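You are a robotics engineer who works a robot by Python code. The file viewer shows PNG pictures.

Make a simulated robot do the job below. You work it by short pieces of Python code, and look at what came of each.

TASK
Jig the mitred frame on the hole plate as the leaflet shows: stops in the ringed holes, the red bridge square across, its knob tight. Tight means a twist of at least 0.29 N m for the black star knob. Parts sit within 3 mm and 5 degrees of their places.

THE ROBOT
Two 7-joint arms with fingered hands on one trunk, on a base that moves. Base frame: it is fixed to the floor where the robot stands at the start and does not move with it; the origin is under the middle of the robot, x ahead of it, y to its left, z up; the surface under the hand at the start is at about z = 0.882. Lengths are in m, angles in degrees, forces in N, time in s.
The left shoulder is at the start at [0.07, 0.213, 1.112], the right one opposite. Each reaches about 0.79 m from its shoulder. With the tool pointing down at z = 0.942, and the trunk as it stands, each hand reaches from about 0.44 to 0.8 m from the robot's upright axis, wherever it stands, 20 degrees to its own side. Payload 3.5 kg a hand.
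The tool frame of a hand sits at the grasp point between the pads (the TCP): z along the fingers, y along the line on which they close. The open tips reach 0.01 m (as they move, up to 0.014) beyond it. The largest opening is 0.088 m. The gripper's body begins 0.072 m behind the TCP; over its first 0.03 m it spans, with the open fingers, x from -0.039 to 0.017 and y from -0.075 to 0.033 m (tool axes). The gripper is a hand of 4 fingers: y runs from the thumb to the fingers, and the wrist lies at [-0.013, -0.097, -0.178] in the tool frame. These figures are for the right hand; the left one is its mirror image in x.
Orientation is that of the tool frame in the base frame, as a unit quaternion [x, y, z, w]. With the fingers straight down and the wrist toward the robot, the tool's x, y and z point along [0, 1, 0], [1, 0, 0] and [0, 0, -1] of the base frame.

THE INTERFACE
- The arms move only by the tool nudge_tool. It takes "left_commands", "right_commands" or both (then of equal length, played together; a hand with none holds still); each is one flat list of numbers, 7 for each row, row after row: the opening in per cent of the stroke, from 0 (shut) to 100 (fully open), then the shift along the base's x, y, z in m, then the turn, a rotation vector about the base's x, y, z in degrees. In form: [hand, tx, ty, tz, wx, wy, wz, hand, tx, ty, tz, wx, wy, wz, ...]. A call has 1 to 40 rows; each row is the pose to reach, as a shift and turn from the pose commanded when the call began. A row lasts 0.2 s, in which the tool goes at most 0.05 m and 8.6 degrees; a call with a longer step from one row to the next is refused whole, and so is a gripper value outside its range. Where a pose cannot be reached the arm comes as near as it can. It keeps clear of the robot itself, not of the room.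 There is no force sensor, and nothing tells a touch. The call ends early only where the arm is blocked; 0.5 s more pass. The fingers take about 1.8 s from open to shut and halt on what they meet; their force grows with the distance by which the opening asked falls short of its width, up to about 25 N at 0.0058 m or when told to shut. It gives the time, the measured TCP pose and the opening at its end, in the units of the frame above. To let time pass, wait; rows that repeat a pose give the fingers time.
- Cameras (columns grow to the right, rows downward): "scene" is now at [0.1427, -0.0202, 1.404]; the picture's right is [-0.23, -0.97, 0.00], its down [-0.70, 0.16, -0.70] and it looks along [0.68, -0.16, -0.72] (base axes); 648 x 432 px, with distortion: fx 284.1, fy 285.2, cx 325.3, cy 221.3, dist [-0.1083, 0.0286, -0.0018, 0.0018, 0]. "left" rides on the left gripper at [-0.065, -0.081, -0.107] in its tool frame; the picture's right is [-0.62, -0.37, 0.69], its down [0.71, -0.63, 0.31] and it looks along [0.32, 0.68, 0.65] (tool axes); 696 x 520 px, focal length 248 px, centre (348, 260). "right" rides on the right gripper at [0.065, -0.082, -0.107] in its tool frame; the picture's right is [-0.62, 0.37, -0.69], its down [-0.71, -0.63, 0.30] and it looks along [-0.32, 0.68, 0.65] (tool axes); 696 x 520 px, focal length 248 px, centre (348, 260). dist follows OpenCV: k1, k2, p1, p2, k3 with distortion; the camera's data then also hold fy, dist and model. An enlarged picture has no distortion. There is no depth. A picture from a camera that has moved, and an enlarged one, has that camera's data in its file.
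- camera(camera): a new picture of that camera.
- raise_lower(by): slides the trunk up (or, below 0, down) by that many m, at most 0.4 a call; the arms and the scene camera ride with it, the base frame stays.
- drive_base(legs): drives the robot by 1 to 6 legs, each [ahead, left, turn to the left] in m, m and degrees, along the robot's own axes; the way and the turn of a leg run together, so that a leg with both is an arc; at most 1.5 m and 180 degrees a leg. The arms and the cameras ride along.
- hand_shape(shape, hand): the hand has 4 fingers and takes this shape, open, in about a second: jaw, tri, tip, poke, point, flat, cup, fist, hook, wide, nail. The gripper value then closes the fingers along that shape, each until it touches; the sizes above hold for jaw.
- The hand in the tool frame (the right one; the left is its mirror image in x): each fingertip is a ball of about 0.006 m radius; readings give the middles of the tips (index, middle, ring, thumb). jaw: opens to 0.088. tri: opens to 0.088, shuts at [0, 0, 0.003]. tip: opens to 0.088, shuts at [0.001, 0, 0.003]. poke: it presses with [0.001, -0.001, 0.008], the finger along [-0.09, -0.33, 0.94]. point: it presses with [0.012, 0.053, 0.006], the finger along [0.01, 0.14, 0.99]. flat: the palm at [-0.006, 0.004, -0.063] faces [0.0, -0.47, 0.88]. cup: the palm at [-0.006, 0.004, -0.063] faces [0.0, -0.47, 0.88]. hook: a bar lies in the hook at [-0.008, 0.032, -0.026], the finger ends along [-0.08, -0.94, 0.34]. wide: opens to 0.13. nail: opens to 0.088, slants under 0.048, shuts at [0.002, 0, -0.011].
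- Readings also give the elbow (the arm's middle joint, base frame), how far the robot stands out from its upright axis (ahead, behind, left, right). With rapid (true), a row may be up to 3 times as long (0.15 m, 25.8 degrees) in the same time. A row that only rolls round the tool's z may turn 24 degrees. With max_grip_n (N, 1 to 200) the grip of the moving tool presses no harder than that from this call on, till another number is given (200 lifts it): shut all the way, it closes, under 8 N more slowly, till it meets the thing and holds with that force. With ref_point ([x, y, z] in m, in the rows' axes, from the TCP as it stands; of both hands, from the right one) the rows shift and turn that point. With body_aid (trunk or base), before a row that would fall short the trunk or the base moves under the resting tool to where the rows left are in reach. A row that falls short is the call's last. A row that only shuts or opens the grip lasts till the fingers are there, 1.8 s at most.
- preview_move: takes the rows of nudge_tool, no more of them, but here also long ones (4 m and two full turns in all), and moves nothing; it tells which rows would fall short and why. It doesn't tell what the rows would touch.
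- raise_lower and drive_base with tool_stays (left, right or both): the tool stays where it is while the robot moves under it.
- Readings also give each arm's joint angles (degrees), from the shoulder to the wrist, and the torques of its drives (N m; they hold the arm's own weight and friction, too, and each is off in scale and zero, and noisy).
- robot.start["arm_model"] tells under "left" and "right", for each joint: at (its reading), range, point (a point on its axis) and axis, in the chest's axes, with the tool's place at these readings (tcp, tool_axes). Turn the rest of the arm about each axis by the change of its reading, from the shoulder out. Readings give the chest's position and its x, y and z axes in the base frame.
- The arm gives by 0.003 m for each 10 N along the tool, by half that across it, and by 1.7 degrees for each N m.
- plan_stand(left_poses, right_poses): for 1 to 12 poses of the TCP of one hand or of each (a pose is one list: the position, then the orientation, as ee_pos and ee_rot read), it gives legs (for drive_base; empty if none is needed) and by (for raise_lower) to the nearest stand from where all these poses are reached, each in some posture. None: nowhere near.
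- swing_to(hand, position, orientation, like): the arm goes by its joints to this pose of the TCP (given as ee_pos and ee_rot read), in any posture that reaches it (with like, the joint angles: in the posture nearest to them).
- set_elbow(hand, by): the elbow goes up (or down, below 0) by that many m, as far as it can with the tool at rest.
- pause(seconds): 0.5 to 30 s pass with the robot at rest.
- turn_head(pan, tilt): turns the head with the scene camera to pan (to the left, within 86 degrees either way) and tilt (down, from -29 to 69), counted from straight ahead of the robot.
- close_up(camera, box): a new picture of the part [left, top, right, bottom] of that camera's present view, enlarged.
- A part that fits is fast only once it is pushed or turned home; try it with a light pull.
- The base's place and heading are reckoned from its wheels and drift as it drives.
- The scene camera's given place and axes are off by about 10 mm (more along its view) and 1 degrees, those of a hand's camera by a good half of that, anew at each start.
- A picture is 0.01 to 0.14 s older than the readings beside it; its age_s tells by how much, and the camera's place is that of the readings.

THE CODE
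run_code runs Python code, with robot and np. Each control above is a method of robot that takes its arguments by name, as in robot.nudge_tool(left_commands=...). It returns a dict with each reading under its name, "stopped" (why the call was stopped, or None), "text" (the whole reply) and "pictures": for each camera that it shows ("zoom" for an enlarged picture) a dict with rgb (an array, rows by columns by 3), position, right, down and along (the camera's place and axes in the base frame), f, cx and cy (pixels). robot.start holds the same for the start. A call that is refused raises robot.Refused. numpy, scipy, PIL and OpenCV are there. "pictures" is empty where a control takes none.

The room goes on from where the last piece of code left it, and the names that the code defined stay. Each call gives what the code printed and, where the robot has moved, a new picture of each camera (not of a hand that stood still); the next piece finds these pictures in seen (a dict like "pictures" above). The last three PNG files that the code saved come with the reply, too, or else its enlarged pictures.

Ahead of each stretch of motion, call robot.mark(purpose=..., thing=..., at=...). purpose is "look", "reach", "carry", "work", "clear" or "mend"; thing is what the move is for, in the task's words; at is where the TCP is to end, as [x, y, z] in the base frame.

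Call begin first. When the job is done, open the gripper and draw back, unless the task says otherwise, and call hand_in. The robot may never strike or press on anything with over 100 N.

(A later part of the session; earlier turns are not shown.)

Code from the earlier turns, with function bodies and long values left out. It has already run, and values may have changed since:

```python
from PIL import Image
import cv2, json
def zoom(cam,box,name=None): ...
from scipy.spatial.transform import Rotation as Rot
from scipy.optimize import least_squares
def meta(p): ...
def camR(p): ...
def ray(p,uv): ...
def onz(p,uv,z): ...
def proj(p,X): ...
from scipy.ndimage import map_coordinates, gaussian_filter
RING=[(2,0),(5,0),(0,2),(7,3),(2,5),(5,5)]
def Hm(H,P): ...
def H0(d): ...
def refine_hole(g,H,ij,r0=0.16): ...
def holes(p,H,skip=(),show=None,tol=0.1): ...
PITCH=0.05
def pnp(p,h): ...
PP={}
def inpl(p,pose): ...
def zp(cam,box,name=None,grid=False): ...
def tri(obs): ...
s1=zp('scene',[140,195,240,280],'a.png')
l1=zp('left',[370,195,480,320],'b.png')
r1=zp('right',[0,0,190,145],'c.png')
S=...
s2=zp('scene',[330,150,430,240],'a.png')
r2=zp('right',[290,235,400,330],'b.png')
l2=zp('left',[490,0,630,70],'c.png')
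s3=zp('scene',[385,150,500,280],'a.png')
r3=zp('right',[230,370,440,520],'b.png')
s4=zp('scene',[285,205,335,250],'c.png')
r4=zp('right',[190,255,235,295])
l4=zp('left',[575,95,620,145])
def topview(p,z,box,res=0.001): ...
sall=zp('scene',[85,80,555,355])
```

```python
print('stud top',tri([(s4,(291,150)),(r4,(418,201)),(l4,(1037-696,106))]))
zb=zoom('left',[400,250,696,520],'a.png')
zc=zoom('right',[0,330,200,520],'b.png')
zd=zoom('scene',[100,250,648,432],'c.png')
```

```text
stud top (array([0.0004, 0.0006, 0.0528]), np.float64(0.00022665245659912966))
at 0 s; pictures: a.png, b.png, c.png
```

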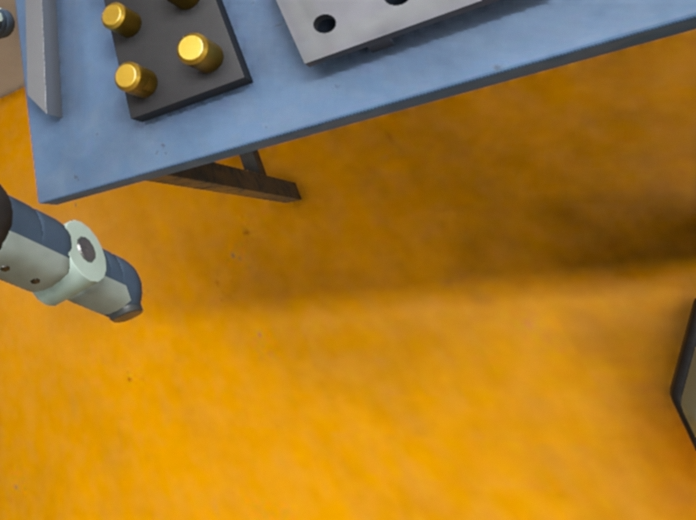

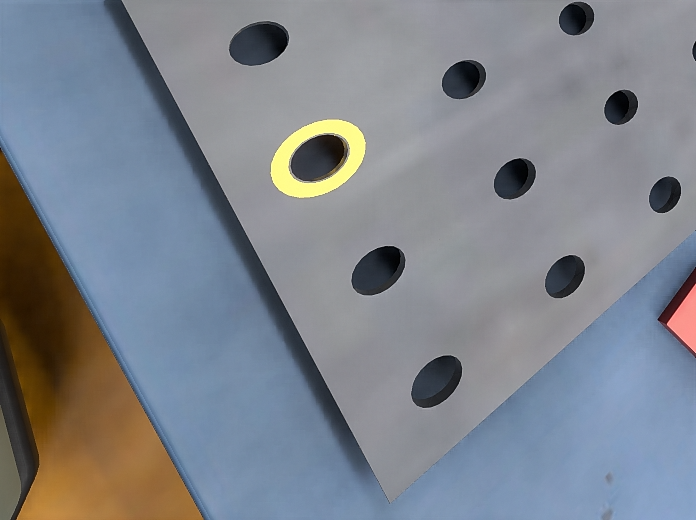

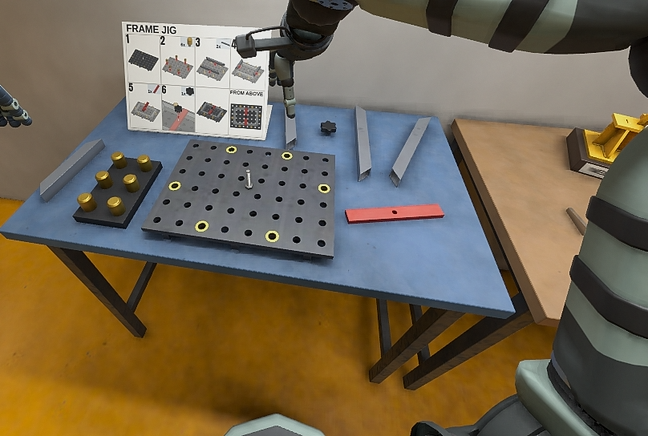

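```python
for z in [0.1,0.2,0.3,0.4]:
    print(z,onz(zb,[(672,390),(694,300)],z),onz(zc,[(38,467)],z),onz(zd,[(276,413),(228,430),(324,430)],z))
def Tm(R=np.eye(3),t=(0,0,0)):
    T=np.eye(4);T[:3,:3]=R;T[:3,3]=t;return T
def Rz(a): return Rot.from_euler('z',a,degrees=True).as_matrix()
def ap(T,X): X=np.array(X,float); return X@T[:3,:3].T+T[:3,3]
inv=np.linalg.inv
TP=Tm(Rz(-112.3),[0.6156,-0.0725,0.879])  # plate in base
print('legs',ap(inv(TP),onz(zd,[(141,336),(375,382),(410,389)],0)))
print('robot in plate',ap(inv(TP),[0,0,0]))
AM=robot.start['arm_model']
def fk(side,q,full=False):
    m=AM[side];T=np.eye(4);pts=[]
    for i in range(7):
        a=np.array(m['axis'][i]);a=a/np.linalg.norm(a);p=np.array(m['point'][i])
        pts.append(ap(T,p))
        R=Rot.from_rotvec(a*np.radians(q[i]-m['at'][i])).as_matrix()
        T=T@Tm(R,p-R@p)
    Tt=T@Tm(Rot.from_matrix(np.array(m['tool_axes']).T).as_matrix(),m['tcp'])
    return (Tt,np.array(pts)) if full else Tt
for s in ['left','right']:
    T,pts=fk(s,AM[s]['at'],True); print(pts,ap(inv(T),pts))
    T,pts=fk(s,[0]*7,True); print(T,pts)
```

```text
0.1 [[0.1918 0.1871 0.1   ]
 [0.2564 0.0799 0.1   ]] [[ 0.2096 -0.1814  0.1   ]] [[ 0.2616 -0.0774  0.1   ]
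 [ 0.2551  0.0871  0.1   ]
 [ 0.183  -0.2203  0.1   ]]
0.2 [[0.2087 0.1851 0.2   ]
 [0.2678 0.0869 0.2   ]] [[ 0.2321 -0.1717  0.2   ]] [[ 0.2525 -0.073   0.2   ]
 [ 0.2465  0.0788  0.2   ]
 [ 0.1799 -0.205   0.2   ]]
0.3 [[0.2255 0.1831 0.3   ]
 [0.2792 0.0939 0.3   ]] [[ 0.2547 -0.162   0.3   ]] [[ 0.2434 -0.0686  0.3   ]
 [ 0.2379  0.0706  0.3   ]
 [ 0.1768 -0.1896  0.3   ]]
0.4 [[0.2424 0.1811 0.4   ]
 [0.2907 0.1009 0.4   ]] [[ 0.2772 -0.1523  0.4   ]] [[ 0.2343 -0.0643  0.4   ]
 [ 0.2293  0.0624  0.4   ]
 [ 0.1737 -0.1743  0.4   ]]
legs [[-0.4617 -0.1521 -0.879 ]
 [ 0.5045 -0.1617 -0.879 ]
 [ 0.6346 -0.1634 -0.879 ]]
robot in plate [ 0.1665 -0.5971 -0.879 ]
[[0.067  0.1449 0.0004]
 [0.067  0.2124 0.0004]
 [0.0831 0.2643 0.0704]
 [0.1425 0.3682 0.2412]
 [0.3078 0.224  0.2842]
 [0.3694 0.2402 0.25  ]
 [0.4027 0.2402 0.2062]] [[-0.0828 -0.4003  0.0704]
 [-0.0153 -0.4003  0.0705]
 [ 0.0366 -0.3839  0.0006]
 [ 0.1406 -0.3238 -0.1699]
 [-0.0036 -0.1583 -0.2123]
 [ 0.0126 -0.0968 -0.1778]
 [ 0.0126 -0.0637 -0.1339]]
[[-0.0002  0.8002 -0.5997  0.0393]
 [ 1.      0.0006  0.0005  0.2004]
 [ 0.0007 -0.5997 -0.8002 -0.789 ]
 [ 0.      0.      0.      1.    ]] [[ 0.067   0.1449  0.0004]
 [ 0.067   0.2124  0.0005]
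 [ 0.0672  0.2124 -0.0881]
 [ 0.0388  0.2126 -0.2948]
 [ 0.0683  0.2127 -0.5163]
 [ 0.0685  0.2128 -0.5886]
 [ 0.0686  0.2128 -0.6437]]
[[ 0.067  -0.1459  0.0003]
 [ 0.067  -0.2134  0.0002]
 [ 0.1052 -0.2393  0.0758]
 [ 0.2144 -0.2795  0.2489]
 [ 0.385  -0.1352  0.255 ]
 [ 0.4479 -0.1463  0.221 ]
 [ 0.4812 -0.1462  0.1772]] [[-0.0122 -0.4787  0.0412]
 [-0.0797 -0.4787  0.0413]
 [-0.1056 -0.4402 -0.0342]
 [-0.1457 -0.3302 -0.2068]
 [-0.0015 -0.1596 -0.2121]
 [-0.0126 -0.0968 -0.1778]
 [-0.0125 -0.0637 -0.1339]]
[[ 0.      0.8003 -0.5996  0.0394]
 [ 1.      0.0003  0.0005 -0.2003]
 [ 0.0006 -0.5996 -0.8003 -0.7892]
 [ 0.      0.      0.      1.    ]] [[ 0.067  -0.1459  0.0003]
 [ 0.067  -0.2134  0.0003]
 [ 0.0672 -0.2133 -0.0882]
 [ 0.0388 -0.2131 -0.2949]
 [ 0.0684 -0.213  -0.5165]
 [ 0.0686 -0.213  -0.5888]
 [ 0.0687 -0.2129 -0.6438]]
at 0 s; pictures: none, as the robot has not moved
```

```python
def axes0(side):
    m=AM[side];R=np.eye(3);out=[]
    for i in range(7):
        a=np.array(m['axis'][i]);a=a/np.linalg.norm(a);out.append(R@a)
        R=R@Rot.from_rotvec(a*np.radians(0-m['at'][i])).as_matrix()
    return np.array(out)
AX={s:np.round(axes0(s)) for s in ['left','right']}
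print(AX)
T0={s:fk(s,[0]*7,True) for s in AX}
def ik_all(side,Tc,nsw=72):
    # Tc: tool pose in chest frame; returns joint sets over the swivel angle, elbows
    A=AX[side];Tz,pts=T0[side];Sh=pts[1];E=pts[3];W=pts[5]
    wt=ap(inv(Tz),W);w=ap(Tc,wt)-Sh;d=np.linalg.norm(w)
    q4s=np.radians(np.linspace(12,170,400))
    ww=(E-Sh)+Rot.from_rotvec(np.outer(q4s,A[3])).apply(W-E);dd=np.linalg.norm(ww,axis=1)
    if d>dd.max() or d<dd.min(): return np.zeros((0,7)),np.zeros((0,3)),d
    q4=np.interp(-d,-dd,q4s);R4=Rot.from_rotvec(q4*A[3]);w0=(E-Sh)+R4.apply(W-E)
    Ra=Rot.align_vectors([w/d],[w0/np.linalg.norm(w0)])[0]
    R3=Rot.from_rotvec(np.outer(np.linspace(0,2*np.pi,nsw,endpoint=False),w/d))*Ra
    el=R3.apply(E-Sh)+Sh
    e=R3.as_euler('YXZ',degrees=True)
    Rw=(R3*R4).inv()*Rot.from_matrix(Tc[:3,:3]@Tz[:3,:3].T)
    f=Rw.as_euler('ZYZ',degrees=True)
    wrap=lambda x:(x+180)%360-180
    out=[];els=[]
    for ee in [e,np.c_[e[:,0]+180,180-e[:,1],e[:,2]+180]]:
        for ff in [f,np.c_[f[:,0]+180,-f[:,1],f[:,2]+180]]:
            q=np.c_[ee*[A[0][1],A[1][0],A[2][2]],np.full(nsw,np.degrees(q4)),ff*[A[4][2],A[5][1],A[6][2]]]
            out.append(wrap(q));els.append(el)
    return np.vstack(out),np.vstack(els),d
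def margin(side,q):
    rg=np.array(AM[side]['range']);return np.minimum(q-rg[:,0],rg[:,1]-q).min(-1)
def toolR(yaw,tilt=0,roll=0):
    # plate frame: tool y along +v turned by yaw; tilt about tool y, roll about tool x
    R0=np.array([[-1,0,0],[0,1,0],[0,0,-1.]])
    return Rz(yaw)@R0@Rot.from_euler('YX',[tilt,roll],degrees=True).as_matrix()
def chestT(u,v,hd,dz): return Tm(Rz(90+hd),[u,v,1.1123+dz-0.879])
def best(side,Tp,st):
    q,el,d=ik_all(side,inv(chestT(*st))@Tp,36)
    if len(q)==0: return -99,None,d
    sg=1 if side=='left' else -1
    m=margin(side,q); ok=(el[:,1]*sg>0.17)|(el[:,0]>0.25); ok&=(el[:,2]+chestT(*st)[2,3]>0.12)
    m=np.where(ok,m,-98);k=m.argmax();return m[k],q[k],d
q,el,d=ik_all('left',fk('left',AM['left']['at']),360)
k=np.abs(q-AM['left']['at']).max(1).argmin();print(q[k],d)
q,el,d=ik_all('right',fk('right',AM['right']['at']),360)
k=np.abs(q-AM['right']['at']).max(1).argmin();print(q[k],d)
print('barA',onz(l1,[(60,140),(27,196),(33,434),(72,473)],-0.004))
```

```text
{'left': array([[ 0., -1., -0.],
       [ 1.,  0.,  0.],
       [-0., -0.,  1.],
       [-0.,  1.,  0.],
       [ 1.,  0.,  0.],
       [ 0., -1., -0.],
       [-0., -0.,  1.]]), 'right': array([[ 0., -1., -0.],
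       [-1., -0., -0.],
       [ 0.,  0., -1.],
       [-0.,  1.,  0.],
       [-1., -0., -0.],
       [ 0., -1., -0.],
       [ 0.,  0., -1.]])}
[177.8252  33.6043  22.5652 108.0013   0.     -53.202   36.3461] 0.3930633607162657
[166.7159 -21.0584  -8.2447  93.6333   0.     -40.0332 -14.0544] 0.4453428089968456
barA [[-0.4467  0.1122 -0.004 ]
 [-0.4798  0.0874 -0.004 ]
 [-0.4982 -0.0692 -0.004 ]
 [-0.4734 -0.1008 -0.004 ]]
at 0 s; pictures: none, as the robot has not moved
```

```python
import time
def axesraw(side):
    m=AM[side];R=np.eye(3);out=[]
    for i in range(7):
        a=np.array(m['axis'][i]);a=a/np.linalg.norm(a);out.append(R@a)
        R=R@Rot.from_rotvec(a*np.radians(0-m['at'][i])).as_matrix()
    return np.array(out)
AXR={s:axesraw(s) for s in AX}
def skew(a): return np.array([[0,-a[2],a[1]],[a[2],0,-a[0]],[-a[1],a[0],0]])
def fkv(side,Q):
    N=len(Q);R=np.tile(np.eye(3),(N,1,1));t=np.zeros((N,3));Tz,P=T0[side];ax=[];pt=[]
    for i in range(7):
        a=AXR[side][i];K=skew(a);th=np.radians(Q[:,i])[:,None,None]
        ax.append(R@a);pt.append(R@P[i]+t)
        Ri=np.eye(3)+np.sin(th)*K+(1-np.cos(th))*(K@K)
        t=t+np.einsum('nij,nj->ni',R,P[i]-Ri@P[i]);R=R@Ri
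    return R@Tz[:3,:3],R@Tz[:3,3]+t,np.stack(ax,1),np.stack(pt,1)
def ikv(side,Ts,Q,it=60,null=0.3):
    rg=np.array(AM[side]['range']);Q=Q.copy()
    for k in range(it):
        R,p,ax,pt=fkv(side,Q)
        ep=Ts[:,:3,3]-p;er=Rot.from_matrix(Ts[:,:3,:3]@R.transpose(0,2,1)).as_rotvec()*0.25
        J=np.concatenate([np.cross(ax,p[:,None]-pt),ax*0.25],2).transpose(0,2,1)
        e=np.c_[ep,er];n=np.linalg.norm(e,axis=1,keepdims=True);e=e*np.minimum(1,0.1/(n+1e-9))
        Jp=J.transpose(0,2,1)@np.linalg.inv(J@J.transpose(0,2,1)+2e-4*np.eye(6))
        g=(np.exp(-(Q-rg[:,0])/15)-np.exp(-(rg[:,1]-Q)/15))*(null if k<it-12 else 0)
        dq=(Jp@e[...,None])[...,0]+g-(Jp@(J@g[...,None]))[...,0]
        Q=np.clip(Q+np.degrees(np.clip(dq,-0.4,0.4)),rg[:,0],rg[:,1])
    return Q,n[:,0],pt
SEEDS=np.array([[153,17,47,88,56,-26,-20],[30,30,0,80,0,0,0],[60,60,60,70,0,0,0],[90,50,60,60,30,-30,-40],[20,40,20,100,0,-40,40.]])
def bestv(side,Tcs):
    Tcs=np.array(Tcs);n=len(Tcs);k=len(SEEDS)
    Q,e,pt=ikv(side,np.repeat(Tcs,k,0),np.tile(SEEDS,(n,1)))
    m=np.where(e<0.002,margin(side,Q),-e*1000).reshape(n,k);j=m.argmax(1)
    return m[np.arange(n),j],Q.reshape(n,k,7)[np.arange(n),j],pt.reshape(n,k,7,3)[np.arange(n),j]
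KP={'left':{'sb0':((-0.344,-0.11,0.012),-30),'sb2':((-0.344,0.03,0.012),-30),'h25':((-0.075,0.125,0.025),-30),'h55':((0.075,0.125,0.025),-45),'h73':((0.175,0.025,0.025),-60),'h50':((0.075,-0.125,0.025),-60),'h20':((-0.075,-0.125,0.025),-45),
  'Ap':((-0.475,0.007,-0.015),-97),'Aq':((0.144,-0.01,0.017),-90)},
 'right':{'Dp':((0.278,0.251,-0.015),90),'Dq':((0,0.094,0.017),0),'Ep':((0.408,0.237,-0.015),66),'Eq':((0,-0.094,0.017),0),'Cp':((0.066,0.288,-0.015),98),'Cq':((-0.144,0,0.017),90),
  'Bp':((0.338,-0.003,-0.023),14),'Bq':((0,0,0.04),90),'Kp':((0.18,0.278,-0.008),20),'K0':((0,0,0.07),0),'K1':((0,0,0.07),110)}}
def evalst(sts):
    res={}
    for s in KP:
        Ts=[inv(chestT(*st))@Tm(toolR(*v[1:]),v[0]) for st in sts for v in KP[s].values()]
        m,Q,pt=bestv(s,Ts);res[s]=m.reshape(len(sts),-1)
    return np.hstack([res['left'],res['right']])
t=time.time()
sts=[(u,v,hd,dz) for u in [0,0.1,0.18] for v in [-0.42,-0.46] for hd in [0,20,35] for dz in [0,0.12]]
M=evalst(sts);print(time.time()-t)
print(' '*24,' '.join('%4s'%k for s in KP for k in KP[s]))
for st,m in zip(sts,M): print('%-24s'%str(st),' '.join('%4d'%x for x in m))
```

```text
2.0326294898986816
                          sb0  sb2  h25  h55  h73  h50  h20   Ap   Aq   Dp   Dq   Ep   Eq   Cp   Cq   Bp   Bq   Kp   K0   K1
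(0, -0.42, 0, 0)            4   30   42   30   19    8 -112   36   26  -41   23 -158    5 -170   26   18   34   41   21   43
(0, -0.42, 0, 0.12)        14   37   48   29   19   18   -5   40   24 -164   24 -235    7 -211   24   29   40   35   16   42
(0, -0.42, 20, 0)          15   46   24   -3  -59   17    4   22    0   24   21    9  -85   -9   32   11   16   49    3   24
(0, -0.42, 20, 0.12)       24   53   23  -37  -71   18   14  -17  -27  -27   30  -48    1  -89   39   24   22   68    8   27
(0, -0.42, 35, 0)          28   43    0 -206 -210    5   16  -99 -165   39    8   26 -170   46   18   13    5   38  -87   13
(0, -0.42, 35, 0.12)       35   40  -23 -243 -234    7   24 -121 -200   14   17  -24  -44   20   26   24   12   62  -36   17
(0, -0.46, 0, 0)           11   39   46   26   17   15  -33   29   24 -164   23 -152   12 -205   23   26   45   22   23   41
(0, -0.46, 0, 0.12)        20   46   46   24   17   23    5   23   22 -231   26 -187    7 -208   20   36   44  -25   19   38
(0, -0.46, 20, 0)          23   56   17 -101 -109   17   13  -38  -53  -85   30 -110  -41 -137   40   18   25   54   10   34
(0, -0.46, 20, 0.12)       31   56   15 -149 -139   18   21 -104  -96  -86   37 -173    6 -190   47   29   31   52   15   37
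(0, -0.46, 35, 0)          36   35 -107 -273 -255    4   26 -124 -214   -6   16  -28 -164   -8   26   17   14   41  -25   23
(0, -0.46, 35, 0.12)       44   31 -154 -314 -288    5   28 -136 -253  -89   25 -134  -25  -35   33   28   20   66    2   26
(0.1, -0.42, 0, 0)         24   29   40   46   37  -40 -112   -7   36  -51    7   -3  -15 -174    6    9   34   28    6   30
(0.1, -0.42, 0, 0.12)      33   53   46   44   36    5  -14 -137   40  -67   10  -38    5 -190    4   21   31   21    2   27
(0.1, -0.42, 20, 0)        33   53   36   17   13   11    2  -78   18   46   24   52    6  -36   34  -18   25   52   20   34
(0.1, -0.42, 20, 0.12)     40   66   34   15   12   20   11 -153   15   22   23   37   -2  -62   32   12   31   61   13   37
(0.1, -0.42, 35, 0)        44   43   12  -79  -56   23   15 -259  -20   43   22   29   -7   43   34  -37   12   37    7   20
(0.1, -0.42, 35, 0.12)     51   39    9 -122  -75   24   23 -219  -59   47   31   48    2    9   42   11   18   59   12   23
(0.1, -0.46, 0, 0)         29   37   49   42   35    3  -41  -82   41 -195    7  -33    0 -252    2   18   31   -2    7   26
(0.1, -0.46, 0, 0.12)      37   62   57   40   34   12    5 -124   38 -209   11 -154  -10 -284  -23   29   29  -35    5   23
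(0.1, -0.46, 20, 0)        40   57   29    9    9   20   11 -123   13   -6   26   29   11 -150   33    5   34   54   23   43
(0.1, -0.46, 20, 0.12)     47   58   27    4    7   28   19 -218    9  -29   27  -22    4  -78   31   18   39   51   18   46
(0.1, -0.46, 35, 0)        52   34    0 -172 -118   22   25 -338  -88   41   30   41    1  -14   42    2   21   43   13   29
(0.1, -0.46, 35, 0.12)     59   27  -69 -219 -151   21   32 -229 -132   -2   35   17    9 -102   49   16   26   65   17   32
(0.18, -0.42, 0, 0)        33   31   43   45   29  -83  -48  -66   30 -121  -67   35  -95 -203 -129    7   19   12  -50   15
(0.18, -0.42, 0, 0.12)     41   61   49   51   36    1    4 -176   37  -54    2  -11    8 -260 -172   20   18   -6  -64   13
(0.18, -0.42, 20, 0)       37   56   44   28   26    7    7 -152   30   51   13   52   -4  -77   19  -56   37   48    9   44
(0.18, -0.42, 20, 0.12)    56   52   41   26   25   15   15 -173   26   32   14   53   -8 -122   16    8   43   50    5   41
(0.18, -0.42, 35, 0)       52   35   18    2    7   20   20 -198    9   45   25   31    7   29   40 -122   23   43   20   31
(0.18, -0.42, 35, 0.12)    64   -4   14  -22    5   28   27 -257    5   55   24   61    1  -18   38    4   28   61   14   34
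(0.18, -0.46, 0, 0)        27   39   50   53   39   -7    1 -139   40  -58 -106  -27  -76 -227 -170   16   17  -23  -51   11
(0.18, -0.46, 0, 0.12)     47   60   60   51   45    8   10 -167   47  -95   -7  -59   10 -303 -218   28   14 -104  -53    8
(0.18, -0.46, 20, 0)       44   48   36   20   22   16   16 -187   24   11   14   48    2 -275   17    1   45   46   11   42
(0.18, -0.46, 20, 0.12)    63   33   33   17   20   24   23 -292   21  -29   17   27   -2 -235   14   14   43   41    9   40
(0.18, -0.46, 35, 0)       55  -16    5  -98    0   30   29 -275    1   50   28   41   12  -44   40  -47   31   48   23   39
(0.18, -0.46, 35, 0.12)    57  -53  -10 -145  -29   32   36 -311  -33   30   28   47    6 -147   38    9   36   65   19   42
at 0 s; pictures: none, as the robot has not moved
```

```python
print('leaflet top',tri([(inpl(robot.start['pictures']['scene'],PP['scene']),(194.5,85.5)),(inpl(robot.start['pictures']['left'],PP['left']),(286.5,112))]))
print('leaflet bot L',tri([(inpl(robot.start['pictures']['scene'],PP['scene']),(197,182.5)),(inpl(robot.start['pictures']['left'],PP['left']),(366,204))]))
print('leaflet bot R',tri([(inpl(robot.start['pictures']['right'],PP['right']),(303,246)),(inpl(robot.start['pictures']['left'],PP['left']),(530,75))]))
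def evalposes(side,sts,poses):
    Ts=[inv(chestT(*st))@Tm(toolR(*v[1:]),v[0]) for st in sts for v in poses]
    m,Q,pt=bestv(side,Ts);return m.reshape(len(sts),-1),Q.reshape(len(sts),-1,7)
sts=[(u,v,hd,dz) for u in [0.1,0.14] for v in [-0.40,-0.42] for hd in [24,28,32] for dz in [0,0.06]]
Lp=[((0.075,0.125,z),y) for z in [0.025,0.08] for y in [0,-20,-40]]+[((0.175,0.025,z),y) for z in [0.025,0.08] for y in [-10,-30,-50]]+[((-0.075,-0.125,0.025),y) for y in [0,-20,-40]]
Rp=[KP['right'][k] for k in ['Dp','Dq','Ep','Eq','Cp','Cq']]+[((0.066,0.288,0.07),98),((0,-0.094,0.1),0)]
ml,_=evalposes('left',sts,Lp);mr,_=evalposes('right',sts,Rp)
for st,a,b in zip(sts,ml,mr): print('%-24s'%str(st),' '.join('%4d'%x for x in a),'|',' '.join('%4d'%x for x in b))
```

```text
leaflet top (array([-0.4263,  0.3495,  0.2305]), np.float64(0.0007762186196808901))
leaflet bot L (array([-0.4127,  0.1869, -0.0225]), np.float64(0.0002658965534241046))
leaflet bot R (array([ 0.0012,  0.215 , -0.0267]), np.float64(0.0019042140984914743))
(0.1, -0.4, 24, 0)          4   11   14    3   11   14  -33    4    9  -23    5   10  -57  -42    0 |   52   25   41    5   31   39   35    7
(0.1, -0.4, 24, 0.06)       5   12   14    4   11   14  -32    5    9  -34    4    9  -23   -8    3 |   56   24   55    0   16   38   34    6
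(0.1, -0.4, 28, 0)         -3    6    8   -9    6    8  -65    0    5  -54    1    5  -27  -11    3 |   47   26   34    3   42   38   44    4
(0.1, -0.4, 28, 0.06)       1    7    8   -2    6    8  -63    1    5  -65    0    5    0    2    6 |   59   26   48    0   34   41   43    3
(0.1, -0.4, 32, 0)        -53    1    2  -57    0    2  -97  -31    0  -85  -24    1    0    2    6 |   41   22   29    0   49   34   51    0
(0.1, -0.4, 32, 0.06)     -40    1    2  -52    1    2  -96  -25    0  -98  -31    0    3    5    9 |   53   25   42    1   43   36   51    0
(0.1, -0.42, 24, 0)         2    9   11    1    8   11  -38    3    8  -31    4    8  -17   -2    4 |   51   27   47    8   -6   39   -3    8
(0.1, -0.42, 24, 0.06)      3    9   11    2    9   11  -33    4    8  -38    3    8    1    3    7 |   46   26   52    2  -19   39   -4    7
(0.1, -0.42, 28, 0)       -31    3    4  -40    2    4  -73   -3    3  -65    0    3    1    3    7 |   52   29   40    4   24   42   29    5
(0.1, -0.42, 28, 0.06)    -16    3    4  -30    3    4  -68    0    3  -73   -3    3    4    6   10 |   51   28   54    3   -4   44   27    4
(0.1, -0.42, 32, 0)       -86  -31  -23  -92  -35  -22 -108  -45  -16  -98  -40  -11    4    6   11 |   47   25   33    1   36   37   39    1
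(0.1, -0.42, 32, 0.06)    -73  -30  -35  -86  -30  -24 -104  -41  -18 -108  -45  -16    7    9   14 |   54   28   48    4   26   40   38    0
(0.14, -0.4, 24, 0)        10   18   20   10   17   20    3   11   16    4   12   17  -61  -33    1 |   53   20   43    2   20   32   26   11
(0.14, -0.4, 24, 0.06)     11   18   20   11   18   20    3   12   16    3   11   16  -28   -3    4 |   59   19   54   -6   -5   31   24    5
(0.14, -0.4, 28, 0)         6   12   14    5   12   14    0    7   12    1    8   12  -31   -4    5 |   47   23   34    4   36   37   39   13
(0.14, -0.4, 28, 0.06)      7   13   14    6   12   14    0    8   11    0    7   12    0    2    8 |   60   22   50    0   25   36   38    7
(0.14, -0.4, 32, 0)         1    7    8    0    7    8  -31    4    7  -20    4    8    0    2    8 |   42   26   30    6   45   43   47   10
(0.14, -0.4, 32, 0.06)      2    7    8    1    7    8  -27    4    7  -31    4    7    3    6   11 |   55   24   41    0   37   42   46    9
(0.14, -0.42, 24, 0)        9   15   17    8   15   17    2   10   14    3   11   15  -22    0    6 |   55   21   46    4  -17   32  -12   13
(0.14, -0.42, 24, 0.06)    10   15   16    9   15   17    3   11   14    2   10   14    0    3    9 |   49   21   59    0  -34   31  -14    7
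(0.14, -0.42, 28, 0)        3    9   10    3    9   10   -6    6   10    0    7   10    0    3    9 |   53   25   41    6   -2   38   16   14
(0.14, -0.42, 28, 0.06)     5   10   10    4    9   10    0    7   10   -6    6   10    4    7   12 |   54   24   54    2  -13   37    9    9
(0.14, -0.42, 32, 0)      -17    3    4  -26    3    3  -40    2    5  -33    3    5    4    7   13 |   47   28   33    8   30   43   34   11
(0.14, -0.42, 32, 0.06)    -4    3    3  -16    3    4  -34    3    5  -40    2    5    7   10   15 |   58   26   48    3   10   42   32   10
at 0 s; pictures: none, as the robot has not moved
```

```python
st=(0.14,-0.4,28,0.03)
m,Q=evalposes('left',[st],Lp);print(np.c_[m[0],Q[0]].round())
m,Q=evalposes('right',[st],Rp);print(np.c_[m[0],Q[0]].round())
HO=[((i-3.5)*.05,(j-2.5)*.05) for i,j in RING]
sts=[(u,v,hd,dz) for u in [0.1,0.166] for v in [-0.47,-0.52,-0.597] for hd in [0,10,22] for dz in [0,0.08]]
for y in [-20,-45]:
    Lp2=[((*h,0.025),y) for h in HO]+[((-0.344,0.03,0.012),0),((-0.344,-0.11,0.012),0),((-0.274,-0.11,0.012),0)]
    ml,_=evalposes('left',sts,Lp2)
    print(y)
    for st,a in zip(sts,ml): print('%-24s'%str(st),' '.join('%4d'%x for x in a))
```

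```text
[[  7. 100. -16.  76.  69.  58.  16. -32.]
 [ 13. 100. -10.  75.  72.  47.   8. -54.]
 [ 15. 100.  -8.  71.  68.  38.  -8. -73.]
 [  6. 112. -17.  73.  71.  57.   6. -26.]
 [ 13. 109. -10.  74.  73.  47.  -0. -48.]
 [ 15. 108.  -8.  71.  69.  39. -14. -68.]
 [ -2. 105. -23.  79.  89.  63.  21. -16.]
 [  8. 101. -15.  80.  91.  52.  17. -43.]
 [ 12.  99. -11.  79.  89.  43.   5. -67.]
 [  0. 120. -23.  79.  91.  59.   9. -10.]
 [  8. 114. -15.  80.  93.  50.   8. -36.]
 [ 12. 110. -11.  79.  90.  42.  -3. -60.]
 [-19. 127.  17.  51. 144.  46.  35.  -1.]
 [  1. 117.  37.  57. 143.  39.  27. -44.]
 [  6. 112.  45.  62. 138.  35.  11. -72.]]
[[  54.  116.   56.   23.   68.   13.  -52. -113.]
 [  23.  125.   -0.   41.  109.   58.    8.   38.]
 [  42.  128.   79.   31.   70.   41.  -39. -125.]
 [   2.  132.  -21.   63.  129.   70.   -2.   79.]
 [  32.   94.   24.   35.   34.   -0.  -61.  -91.]
 [  37.  105.   14.   65.   96.   33.    1.  -68.]
 [  39.  106.   26.   33.   41.    4.  -64.  -89.]
 [  11.  148.  -12.   70.  131.   67.  -15.   71.]]
-20
(0.1, -0.47, 0, 0)        -84    0   17   22   48   36   36   19    7
(0.1, -0.47, 0, 0.08)     -30    6   21   23   53   36   48   23   12
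(0.1, -0.47, 10, 0)       -10    9   25   12   43   22   45   24   12
(0.1, -0.47, 10, 0.08)      4   14   28   13   42   22   55   27   17
(0.1, -0.47, 22, 0)         9   18   36   -5   24    2   52   31   21
(0.1, -0.47, 22, 0.08)     13   17   39    1   23    1   58   35   25
(0.1, -0.52, 0, 0)          1   10   29   22   49   30   42   26   16
(0.1, -0.52, 0, 0.08)       6   15   32   23   50   30   55   31   20
(0.1, -0.52, 10, 0)        10   19   37   10   34   12   50   32   22
(0.1, -0.52, 10, 0.08)     14   23   40   11   33   11   61   36   26
(0.1, -0.52, 22, 0)        21   20   50  -71    8 -129   49   41   32
(0.1, -0.52, 22, 0.08)     24   20   50  -64    5 -158   47   45   36
(0.1, -0.597, 0, 0)        19   27   46   16   33   10   52   32   32
(0.1, -0.597, 0, 0.08)     23   31   51   16   31   -3   58   46   36
(0.1, -0.597, 10, 0)       28   30   51  -48  -15  -29   47   44   40
(0.1, -0.597, 10, 0.08)    32   30   56  -71  -59  -98   42   52   43
(0.1, -0.597, 22, 0)       40   18   37 -220  -81 -187   -4   51   50
(0.1, -0.597, 22, 0.08)    41   19   36 -245  -92 -195  -19   59   54
(0.166, -0.47, 0, 0)      -52  -57   25   33   48   43   37   31   18
(0.166, -0.47, 0, 0.08)    -7   -6   28   34   56   46   52   36   22
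(0.166, -0.47, 10, 0)       0    2   31   23   50   32   48   29   23
(0.166, -0.47, 10, 0.08)    5    7   34   24   49   32   60   40   26
(0.166, -0.47, 22, 0)      10   12   42   11   30   13   56   42   31
(0.166, -0.47, 22, 0.08)   15   16   45   12   28   12   58   46   34
(0.166, -0.52, 0, 0)        4    4   35   33   52   40   45   30   26
(0.166, -0.52, 0, 0.08)     8    9   38   34   57   40   59   43   30
(0.166, -0.52, 10, 0)      12   13   43   21   40   23   54   36   32
(0.166, -0.52, 10, 0.08)   15   17   46   22   39   22   59   48   35
(0.166, -0.52, 22, 0)      22   24   52    6   14  -31   45   49   41
(0.166, -0.52, 22, 0.08)   26   28   55    6   11  -66   38   57   44
(0.166, -0.597, 0, 0)      21   21   47   28   37   22   47   34   32
(0.166, -0.597, 0, 0.08)   25   25   58   28   28   19   39   50   45
(0.166, -0.597, 10, 0)     30   31   53   11  -21  -25   24   47   43
(0.166, -0.597, 10, 0.08)   33   35   61   11 -135  -56   -4   59   52
(0.166, -0.597, 22, 0)     41   29   41 -124 -139  -84  -30   55   51
(0.166, -0.597, 22, 0.08)   45   29   39 -149 -143 -203 -158   61   59
-45
(0.1, -0.47, 0, 0)        -23    2   27   32   55   41   36   19    7
(0.1, -0.47, 0, 0.08)       2    7   30   32   58   40   48   23   12
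(0.1, -0.47, 10, 0)         5   10   34   20   43   25   45   24   12
(0.1, -0.47, 10, 0.08)      9   15   37   20   41   23   55   27   17
(0.1, -0.47, 22, 0)        15   20   45    5   21    2   52   31   21
(0.1, -0.47, 22, 0.08)     19   25   48    4   19   -7   58   35   25
(0.1, -0.52, 0, 0)          8   12   38   30   50   33   42   26   16
(0.1, -0.52, 0, 0.08)      12   16   41   29   49   31   55   31   20
(0.1, -0.52, 10, 0)        16   21   47   15   31   12   50   32   22
(0.1, -0.52, 10, 0.08)     20   25   49   15   29   10   61   36   26
(0.1, -0.52, 22, 0)        27   29   49  -40  -12  -91   49   41   32
(0.1, -0.52, 22, 0.08)     31   29   48  -56  -52  -85   47   45   36
(0.1, -0.597, 0, 0)        26   30   52   20   -4  -15   52   32   32
(0.1, -0.597, 0, 0.08)     29   33   62   19  -15  -64   58   46   36
(0.1, -0.597, 10, 0)       35   39   55  -10  -92  -44   47   44   40
(0.1, -0.597, 10, 0.08)    38   38   53  -44 -186 -128   42   52   43
(0.1, -0.597, 22, 0)       44   24   33 -210 -145 -199   -4   51   50
(0.1, -0.597, 22, 0.08)    43   23   31 -232 -183 -231  -19   59   54
(0.166, -0.47, 0, 0)        1  -22   31   38   54   50   37   31   18
(0.166, -0.47, 0, 0.08)     6    2   38   42   64   49   52   36   22
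(0.166, -0.47, 10, 0)       8    5   42   31   48   34   48   29   23
(0.166, -0.47, 10, 0.08)   13   10   44   31   47   32   60   40   26
(0.166, -0.47, 22, 0)      18   16   52   16   25   12   56   42   31
(0.166, -0.47, 22, 0.08)   22   20   56   16   23   10   58   46   34
(0.166, -0.52, 0, 0)       12    8   40   41   55   42   45   30   26
(0.166, -0.52, 0, 0.08)    16   12   49   40   54   40   59   43   30
(0.166, -0.52, 10, 0)      19   17   51   27   36   22   54   36   32
(0.166, -0.52, 10, 0.08)   23   21   57   26   34   20   59   48   35
(0.166, -0.52, 22, 0)      30   28   52    8  -22  -14   45   49   41
(0.166, -0.52, 22, 0.08)   33   32   50    8  -29  -61   38   57   44
(0.166, -0.597, 0, 0)      30   26   50   32  -14   -4   47   34   32
(0.166, -0.597, 0, 0.08)   33   29   61   31  -25  -16   39   50   45
(0.166, -0.597, 10, 0)     38   36   57   13 -118  -81   24   47   43
(0.166, -0.597, 10, 0.08)   41   39   56   11  -83  -46   -4   59   52
(0.166, -0.597, 22, 0)     50   33   35 -121 -241 -214  -30   55   51
(0.166, -0.597, 22, 0.08)   49   32   32 -145 -246 -123 -158   61   59
at 0 s; pictures: none, as the robot has not moved
```

```python
def camT(p): 
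    R=Rot.from_matrix(camR(p).T).as_matrix(); return Tm(R,p['position'])
def setT(p,T):
    q=dict(p);q.update(position=T[:3,3],right=T[:3,0],down=T[:3,1],along=T[:3,2]);return q
def toolT(r,s): return Tm(Rot.from_quat(r[s+'_ee_rot']).as_matrix(),r[s+'_ee_pos'])
def Hfrom(p):
    G=np.array([(0,0),(7,0),(7,5),(0,5)],float)
    K=np.array([[p['f'],0,p['cx']],[0,p['f'],p['cy']],[0,0,1]]);T=inv(camT(p))
    M=np.array([[PITCH,0,-3.5*PITCH],[0,PITCH,-2.5*PITCH],[0,0,0],[0,0,1]])
    return K@T[:3]@M
def coarse(p,rng=0.02):
    # p has a predicted pose in the plate frame; returns homography grid->pixels
    H=Hfrom(p);n=40;A=np.array([[1/n,0,-1],[0,1/n,-1],[0,0,1]])
    g=p['rgb'].astype(np.float32).mean(2)
    W=cv2.warpPerspective(g,H@A,(9*n,7*n),flags=cv2.INTER_LINEAR|cv2.WARP_INVERSE_MAP,borderValue=-1)
    val=cv2.erode((W>=0).astype(np.uint8),np.ones((17,17),np.uint8))
    L=np.log(np.maximum(W,0)+15)
    yy,xx=np.mgrid[-11:12,-11:12];rr=np.hypot(xx,yy);t=((rr>6.4)&(rr<11))/((rr>6.4)&(rr<11)).sum()-(rr<=6.4)/(rr<=6.4).sum()
    Sx=cv2.filter2D(L.astype(np.float32),-1,t.astype(np.float32))*val
    G=np.array([(i,j) for i in range(8) for j in range(6)],float);bestv_=(-1e9,)
    m=int(rng/PITCH*n);Sb=gaussian_filter(np.clip(Sx,0,0.5),1.5)
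    for a in np.arange(-3,3.1,1):
        Gp=((G-[3.5,2.5])@Rz(a)[:2,:2].T+[4.5,3.5])*n
        for dx in range(-m,m+1,2):
            for dy in range(-m,m+1,2):
                q=np.round(Gp+[dx,dy]).astype(int);sc=Sb[q[:,1],q[:,0]].sum()
                if sc>bestv_[0]: bestv_=(sc,q)
    src=[];dst=[]
    for gq,q in zip(G,bestv_[1]):
        w=Sx[q[1]-6:q[1]+7,q[0]-6:q[0]+7]
        if w.size and w.max()>0.2:
            k=np.unravel_index(w.argmax(),w.shape);src.append(gq);dst.append((q+[k[1]-6,k[0]-6])/n-1)
    if len(src)<6: return H
    H2,mk=cv2.findHomography(np.array(src),np.array(dst),cv2.RANSAC,0.04)
    return H@H2 if H2 is not None else H
def pnp2(p,h,T0_):
    ks=list(h);ij=np.array(ks,float);obj=np.c_[(ij-[3.5,2.5])*PITCH,np.zeros(len(ij))];uv=np.array([h[k][0] for k in ks])
    def mk(x): return T0_@Tm(Rot.from_rotvec(x[:3]).as_matrix(),x[3:])
    f=lambda x:(proj(setT(p,mk(x)),obj)-uv).ravel()
    s=least_squares(f,np.zeros(6),loss='cauchy',f_scale=0.5);s=least_squares(f,s.x,loss='cauchy',f_scale=0.2)
    e=np.linalg.norm(s.fun.reshape(-1,2),axis=1)
    return mk(s.x),np.median(e),(e<0.6).sum()
DC={c:np.eye(4) for c in ['left','right','scene']}
OBS=[]  # (stand, cam, reported pose in base, measured pose in plate, n holes)
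for c in PP: OBS.append((0,c,camT(robot.start['pictures'][c]),camT(PP[c]),40))
for o in OBS: DC[o[1]]=inv(o[2])@TP@o[3]
STAND=0
def pred(p,cam): return setT(p,inv(TP)@camT(p)@DC[cam])
def platebox(p,mx=30):
    X=np.array([(u,v,0) for u in np.linspace(-.2,.2,17) for v in np.linspace(-.15,.15,13)])
    c=ap(inv(camT(p)),X);uv=proj(p,X[c[:,2]>0.03]);h,w=p['rgb'].shape[:2]
    uv=uv[(uv[:,0]>-20)&(uv[:,0]<w+20)&(uv[:,1]>-20)&(uv[:,1]<h+20)]
    if len(uv)<10: return None
    return [int(max(0,uv[:,0].min()-10)),int(max(0,uv[:,1].min()-10)),int(min(w,uv[:,0].max()+10)),int(min(h,uv[:,1].max()+10))]
FULL={}
def locate(cam,show=None,rng=0.02,add=True,verbose=True):
    f=robot.camera(camera=cam)['pictures'][cam];FULL[cam]=f
    fp=pred(f,cam);PP[cam]={k:fp[k] for k in ['position','right','down','along']}
    box=platebox(fp)
    if box is None: print(cam,'plate not in view');return None
    z=zoom(cam,box);p=pred(z,cam)
    h,H=holes(p,coarse(p,rng),show=show)
    if len(h)<6: print(cam,'few holes',len(h));return None
    T,e,n=pnp2(p,h,camT(p))
    q=setT(p,T);PP[cam]={k:q[k] for k in ['position','right','down','along']}
    d=inv(camT(p))@T
    if verbose: print(cam,'holes',n,'err %.2f'%e,'off pred mm',(T[:3,3]-p['position'])*1000,'deg',Rot.from_matrix(d[:3,:3]).as_rotvec(degrees=True))
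    if add and n>=8: OBS.append((STAND,cam,camT(z),T,n))
    return T
def standnow(r):
    x,y,h=r['robot x, y, heading'];T=inv(TP)@Tm(Rz(h),[x,y,0]);return T[0,3],T[1,3],np.degrees(np.arctan2(T[1,0],T[0,0]))-90
def leg_to(r,u,v,hd):
    u0,v0,h0=standnow(r);d=Rz(-(90+h0))[:2,:2]@[u-u0,v-v0];th=np.radians(hd-h0)
    V=np.array([[np.sin(th),np.cos(th)-1],[1-np.cos(th),np.sin(th)]])/th if abs(th)>1e-4 else np.eye(2)
    return [*map(float,np.linalg.solve(V,d)),float(hd-h0)]
R_=robot.start
leg=leg_to(R_,0.14,-0.54,3);print(standnow(R_),leg)
robot.mark(purpose='reach',thing='stops',at=[float(x) for x in ap(TP,[-0.112,-0.082,0.30])])
R_=robot.drive_base(legs=[leg]);print(R_['text'])
R_=robot.turn_head(pan=15,tilt=50)
STAND=1
print(standnow(R_))
```

```text
(np.float64(0.16627846125519416), np.float64(-0.5954375561909115), np.float64(22.5)) [0.06016011327732032, 0.013460438806280773, -19.5]
time: 1.6
left_ee_pos: [0.5821, 0.0645, 1.1821]
left_ee_rot: [0.816, 0.578, -0.001, 0.0]
left_opening: 0.0876
left_shape: jaw
left_fingertips: [[-0.0049, 0.0491, 0.0019], [0.0096, 0.05, 0.0021], [0.0226, 0.0506, 0.0009], [-0.0011, -0.0497, 0.0005]]
left_joint angles: [167.0, 35.9, 47.1, 102.8, 66.6, -26.9, -29.6]
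left_joint torques: [7.92, -4.22, 3.93, -5.05, -0.55, 0.46, -0.15]
left_elbow: [0.3182, 0.3012, 1.3542]
right_ee_pos: [0.537, -0.3029, 1.1538]
right_ee_rot: [0.815, 0.579, -0.001, 0.0]
right_opening: 0.0877
right_shape: jaw
right_fingertips: [[0.0054, 0.0487, 0.0019], [-0.0092, 0.0504, 0.003], [-0.0222, 0.0501, -0.0002], [-0.0002, -0.0494, 0.0012]]
right_joint angles: [153.2, 17.0, 47.3, 88.0, 56.2, -26.0, -20.6]
right_joint torques: [10.73, 0.17, 3.71, -5.66, -0.31, 0.33, -0.24]
right_elbow: [0.1754, -0.3312, 1.3587]
trunk travel left (down, up): [-0.675, 0.165]
robot x, y, heading: [0.0601, 0.0035, -19.1]
stands out: [0.614, 0.265, 0.447, 0.353]
chest position: [0.0631, 0.0028, 1.1128]
chest axes: [[0.9441, -0.3298, -0.0016], [0.3298, 0.9441, -0.0008], [0.0017, 0.0002, 1.0]]
head pan, tilt: [-13.2, 45.6]
(np.float64(0.14037943704920425), np.float64(-0.5428306123034593), np.float64(3.299999999999983))
at 3 s; pictures: scene, right, left
```

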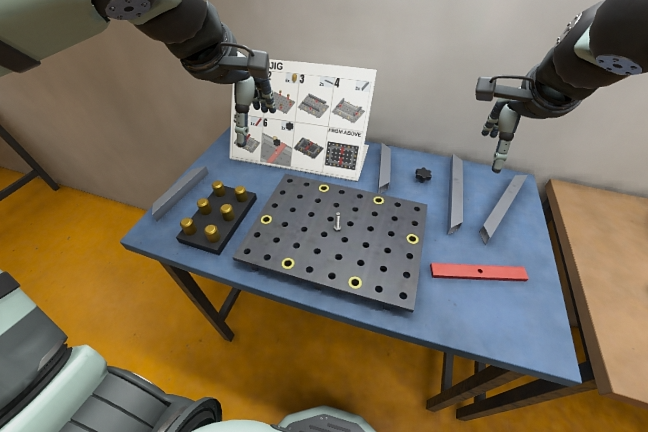

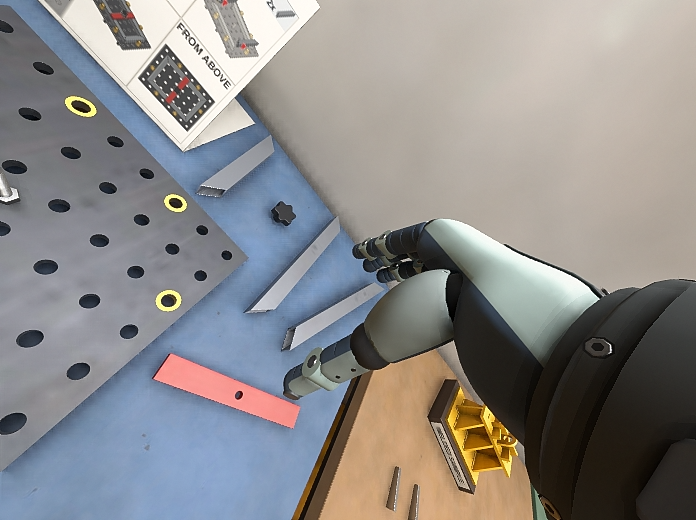

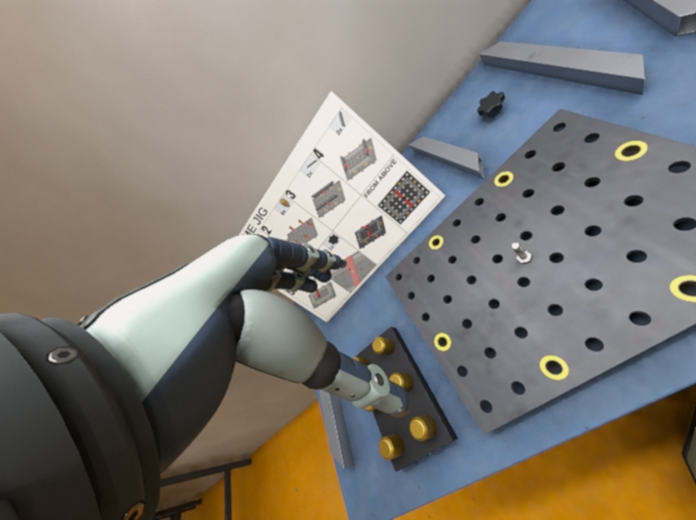

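```python
for c in ['scene','left','right']: locate(c,show=c+'.png')
print(inv(toolT(R_,'left'))@camT(FULL['left']))
print(inv(toolT(robot.start,'left'))@camT(robot.start['pictures']['left']))
print(R_['text'])
```

```text
scene holes 48 err 0.06 off pred mm [1.3201 0.742  0.2648] deg [0.0045 0.2846 0.3422]
left holes 42 err 0.07 off pred mm [1.3703 1.0965 1.276 ] deg [0.1512 0.2737 0.2049]
right holes 22 err 0.06 off pred mm [ 2.491  -1.2369  1.9739] deg [-0.2888 -0.0173  0.2958]
[[-0.6203  0.7144  0.324  -0.0648]
 [-0.3703 -0.6308  0.6819 -0.0822]
 [ 0.6915  0.303   0.6558 -0.107 ]
 [ 0.      0.      0.      1.    ]]
[[-0.6217  0.7127  0.325  -0.0652]
 [-0.3664 -0.6313  0.6835 -0.0807]
 [ 0.6923  0.3059  0.6536 -0.1075]
 [ 0.      0.      0.      1.    ]]
time: 3.0
left_ee_pos: [0.5834, 0.0624, 1.1812]
left_ee_rot: [0.815, 0.579, 0.0, 0.0]
left_opening: 0.0876
left_shape: jaw
left_fingertips: [[-0.0049, 0.0491, 0.0019], [0.0096, 0.05, 0.0021], [0.0226, 0.0506, 0.0009], [-0.0011, -0.0497, 0.0005]]
left_joint angles: [166.9, 35.9, 47.1, 102.7, 66.5, -26.9, -29.7]
left_joint torques: [8.59, -3.83, 4.27, -4.84, -0.46, 0.38, -0.11]
left_elbow: [0.3232, 0.3024, 1.35]
right_ee_pos: [0.5372, -0.3043, 1.1535]
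right_ee_rot: [0.815, 0.579, -0.001, -0.001]
right_opening: 0.0877
right_shape: jaw
right_fingertips: [[0.0054, 0.0487, 0.0019], [-0.0092, 0.0504, 0.003], [-0.0222, 0.0501, -0.0002], [-0.0002, -0.0494, 0.0012]]
right_joint angles: [153.2, 16.9, 47.3, 88.0, 56.2, -26.1, -20.7]
right_joint torques: [11.49, 0.35, 4.04, -5.41, -0.22, 0.4, -0.21]
right_elbow: [0.1747, -0.332, 1.3618]
trunk travel left (down, up): [-0.675, 0.165]
robot x, y, heading: [0.0601, 0.0036, -19.0]
stands out: [0.615, 0.265, 0.446, 0.353]
chest position: [0.0635, 0.0027, 1.1116]
chest axes: [[0.9441, -0.3297, -0.0026], [0.3297, 0.9441, -0.0005], [0.0026, -0.0004, 1.0]]
head pan, tilt: [15.0, 50.0]
at 3 s; pictures: scene.png, left.png, right.png
```

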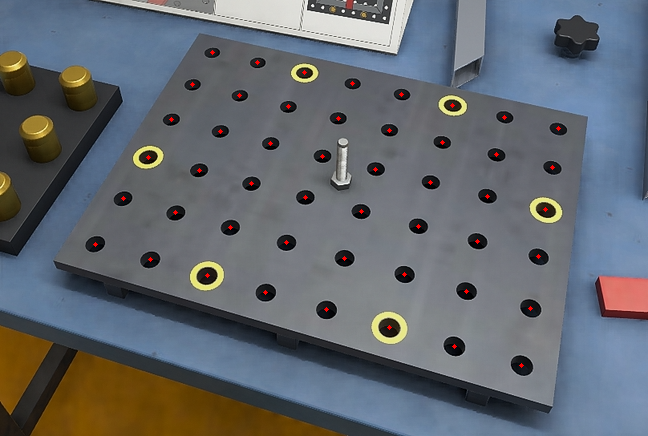

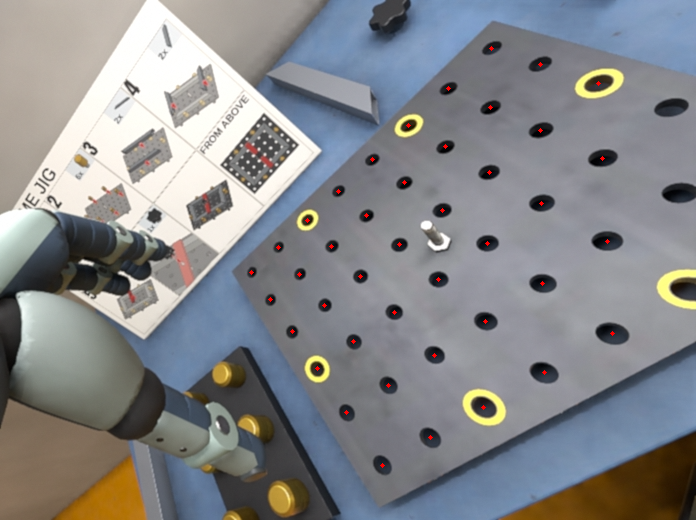

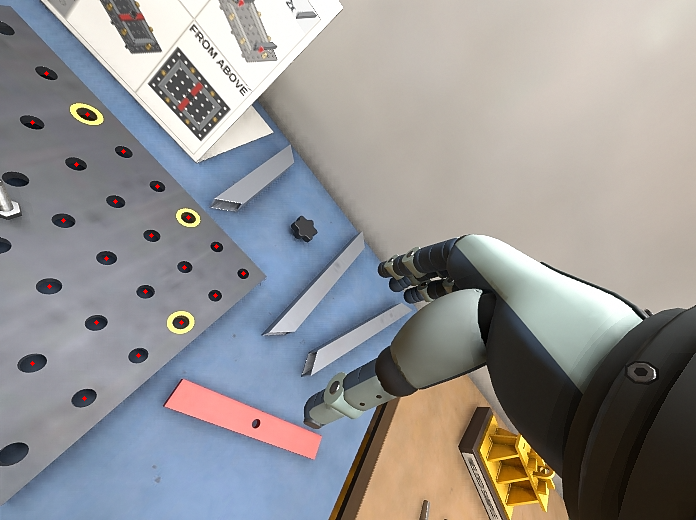

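```python
robot.mark(purpose='reach',thing='stop',at=[float(x) for x in ap(TP,[-0.274,-0.11,0.012])])
R_=robot.hand_shape(shape='tri',hand='left');print(R_['left_fingertips'],R_['left_opening'])
for c in ['scene','left']: locate(c)
zl1=zp('left',[260,220,430,430]);zs1=zp('scene',[215,70,295,160])
Tt=inv(TP)@toolT(R_,'left');tips=ap(Tt,R_['left_fingertips'])
def draw(p,X,name=None,col=(255,0,0),im=None,r=3):
    im=p['rgb'].copy() if im is None else im
    for uv in proj(p,X): cv2.circle(im,(int(round(uv[0])),int(round(uv[1]))),r,col,-1)
    if name: Image.fromarray(im).save(name)
    return im
draw(zl1,tips,'a.png');draw(zs1,tips,'b.png');print(tips)
```

```text
[[-0.0066, 0.0479, 0.0024], [0.0063, 0.0504, 0.0034], [0.0207, -0.0059, -0.0445], [-0.0011, -0.0497, 0.0005]] 0.0863
scene holes 48 err 0.05 off pred mm [1.2455 0.714  0.1982] deg [0.0033 0.2745 0.3225]
left holes 42 err 0.08 off pred mm [1.3051 1.0185 1.2211] deg [0.1622 0.2599 0.2031]
[[-0.1086 -0.0328  0.2998]
 [-0.1216 -0.031   0.2988]
 [-0.1329 -0.088   0.3467]
 [-0.1088 -0.1305  0.3017]]
at 4 s; pictures: scene, a.png, b.png
```

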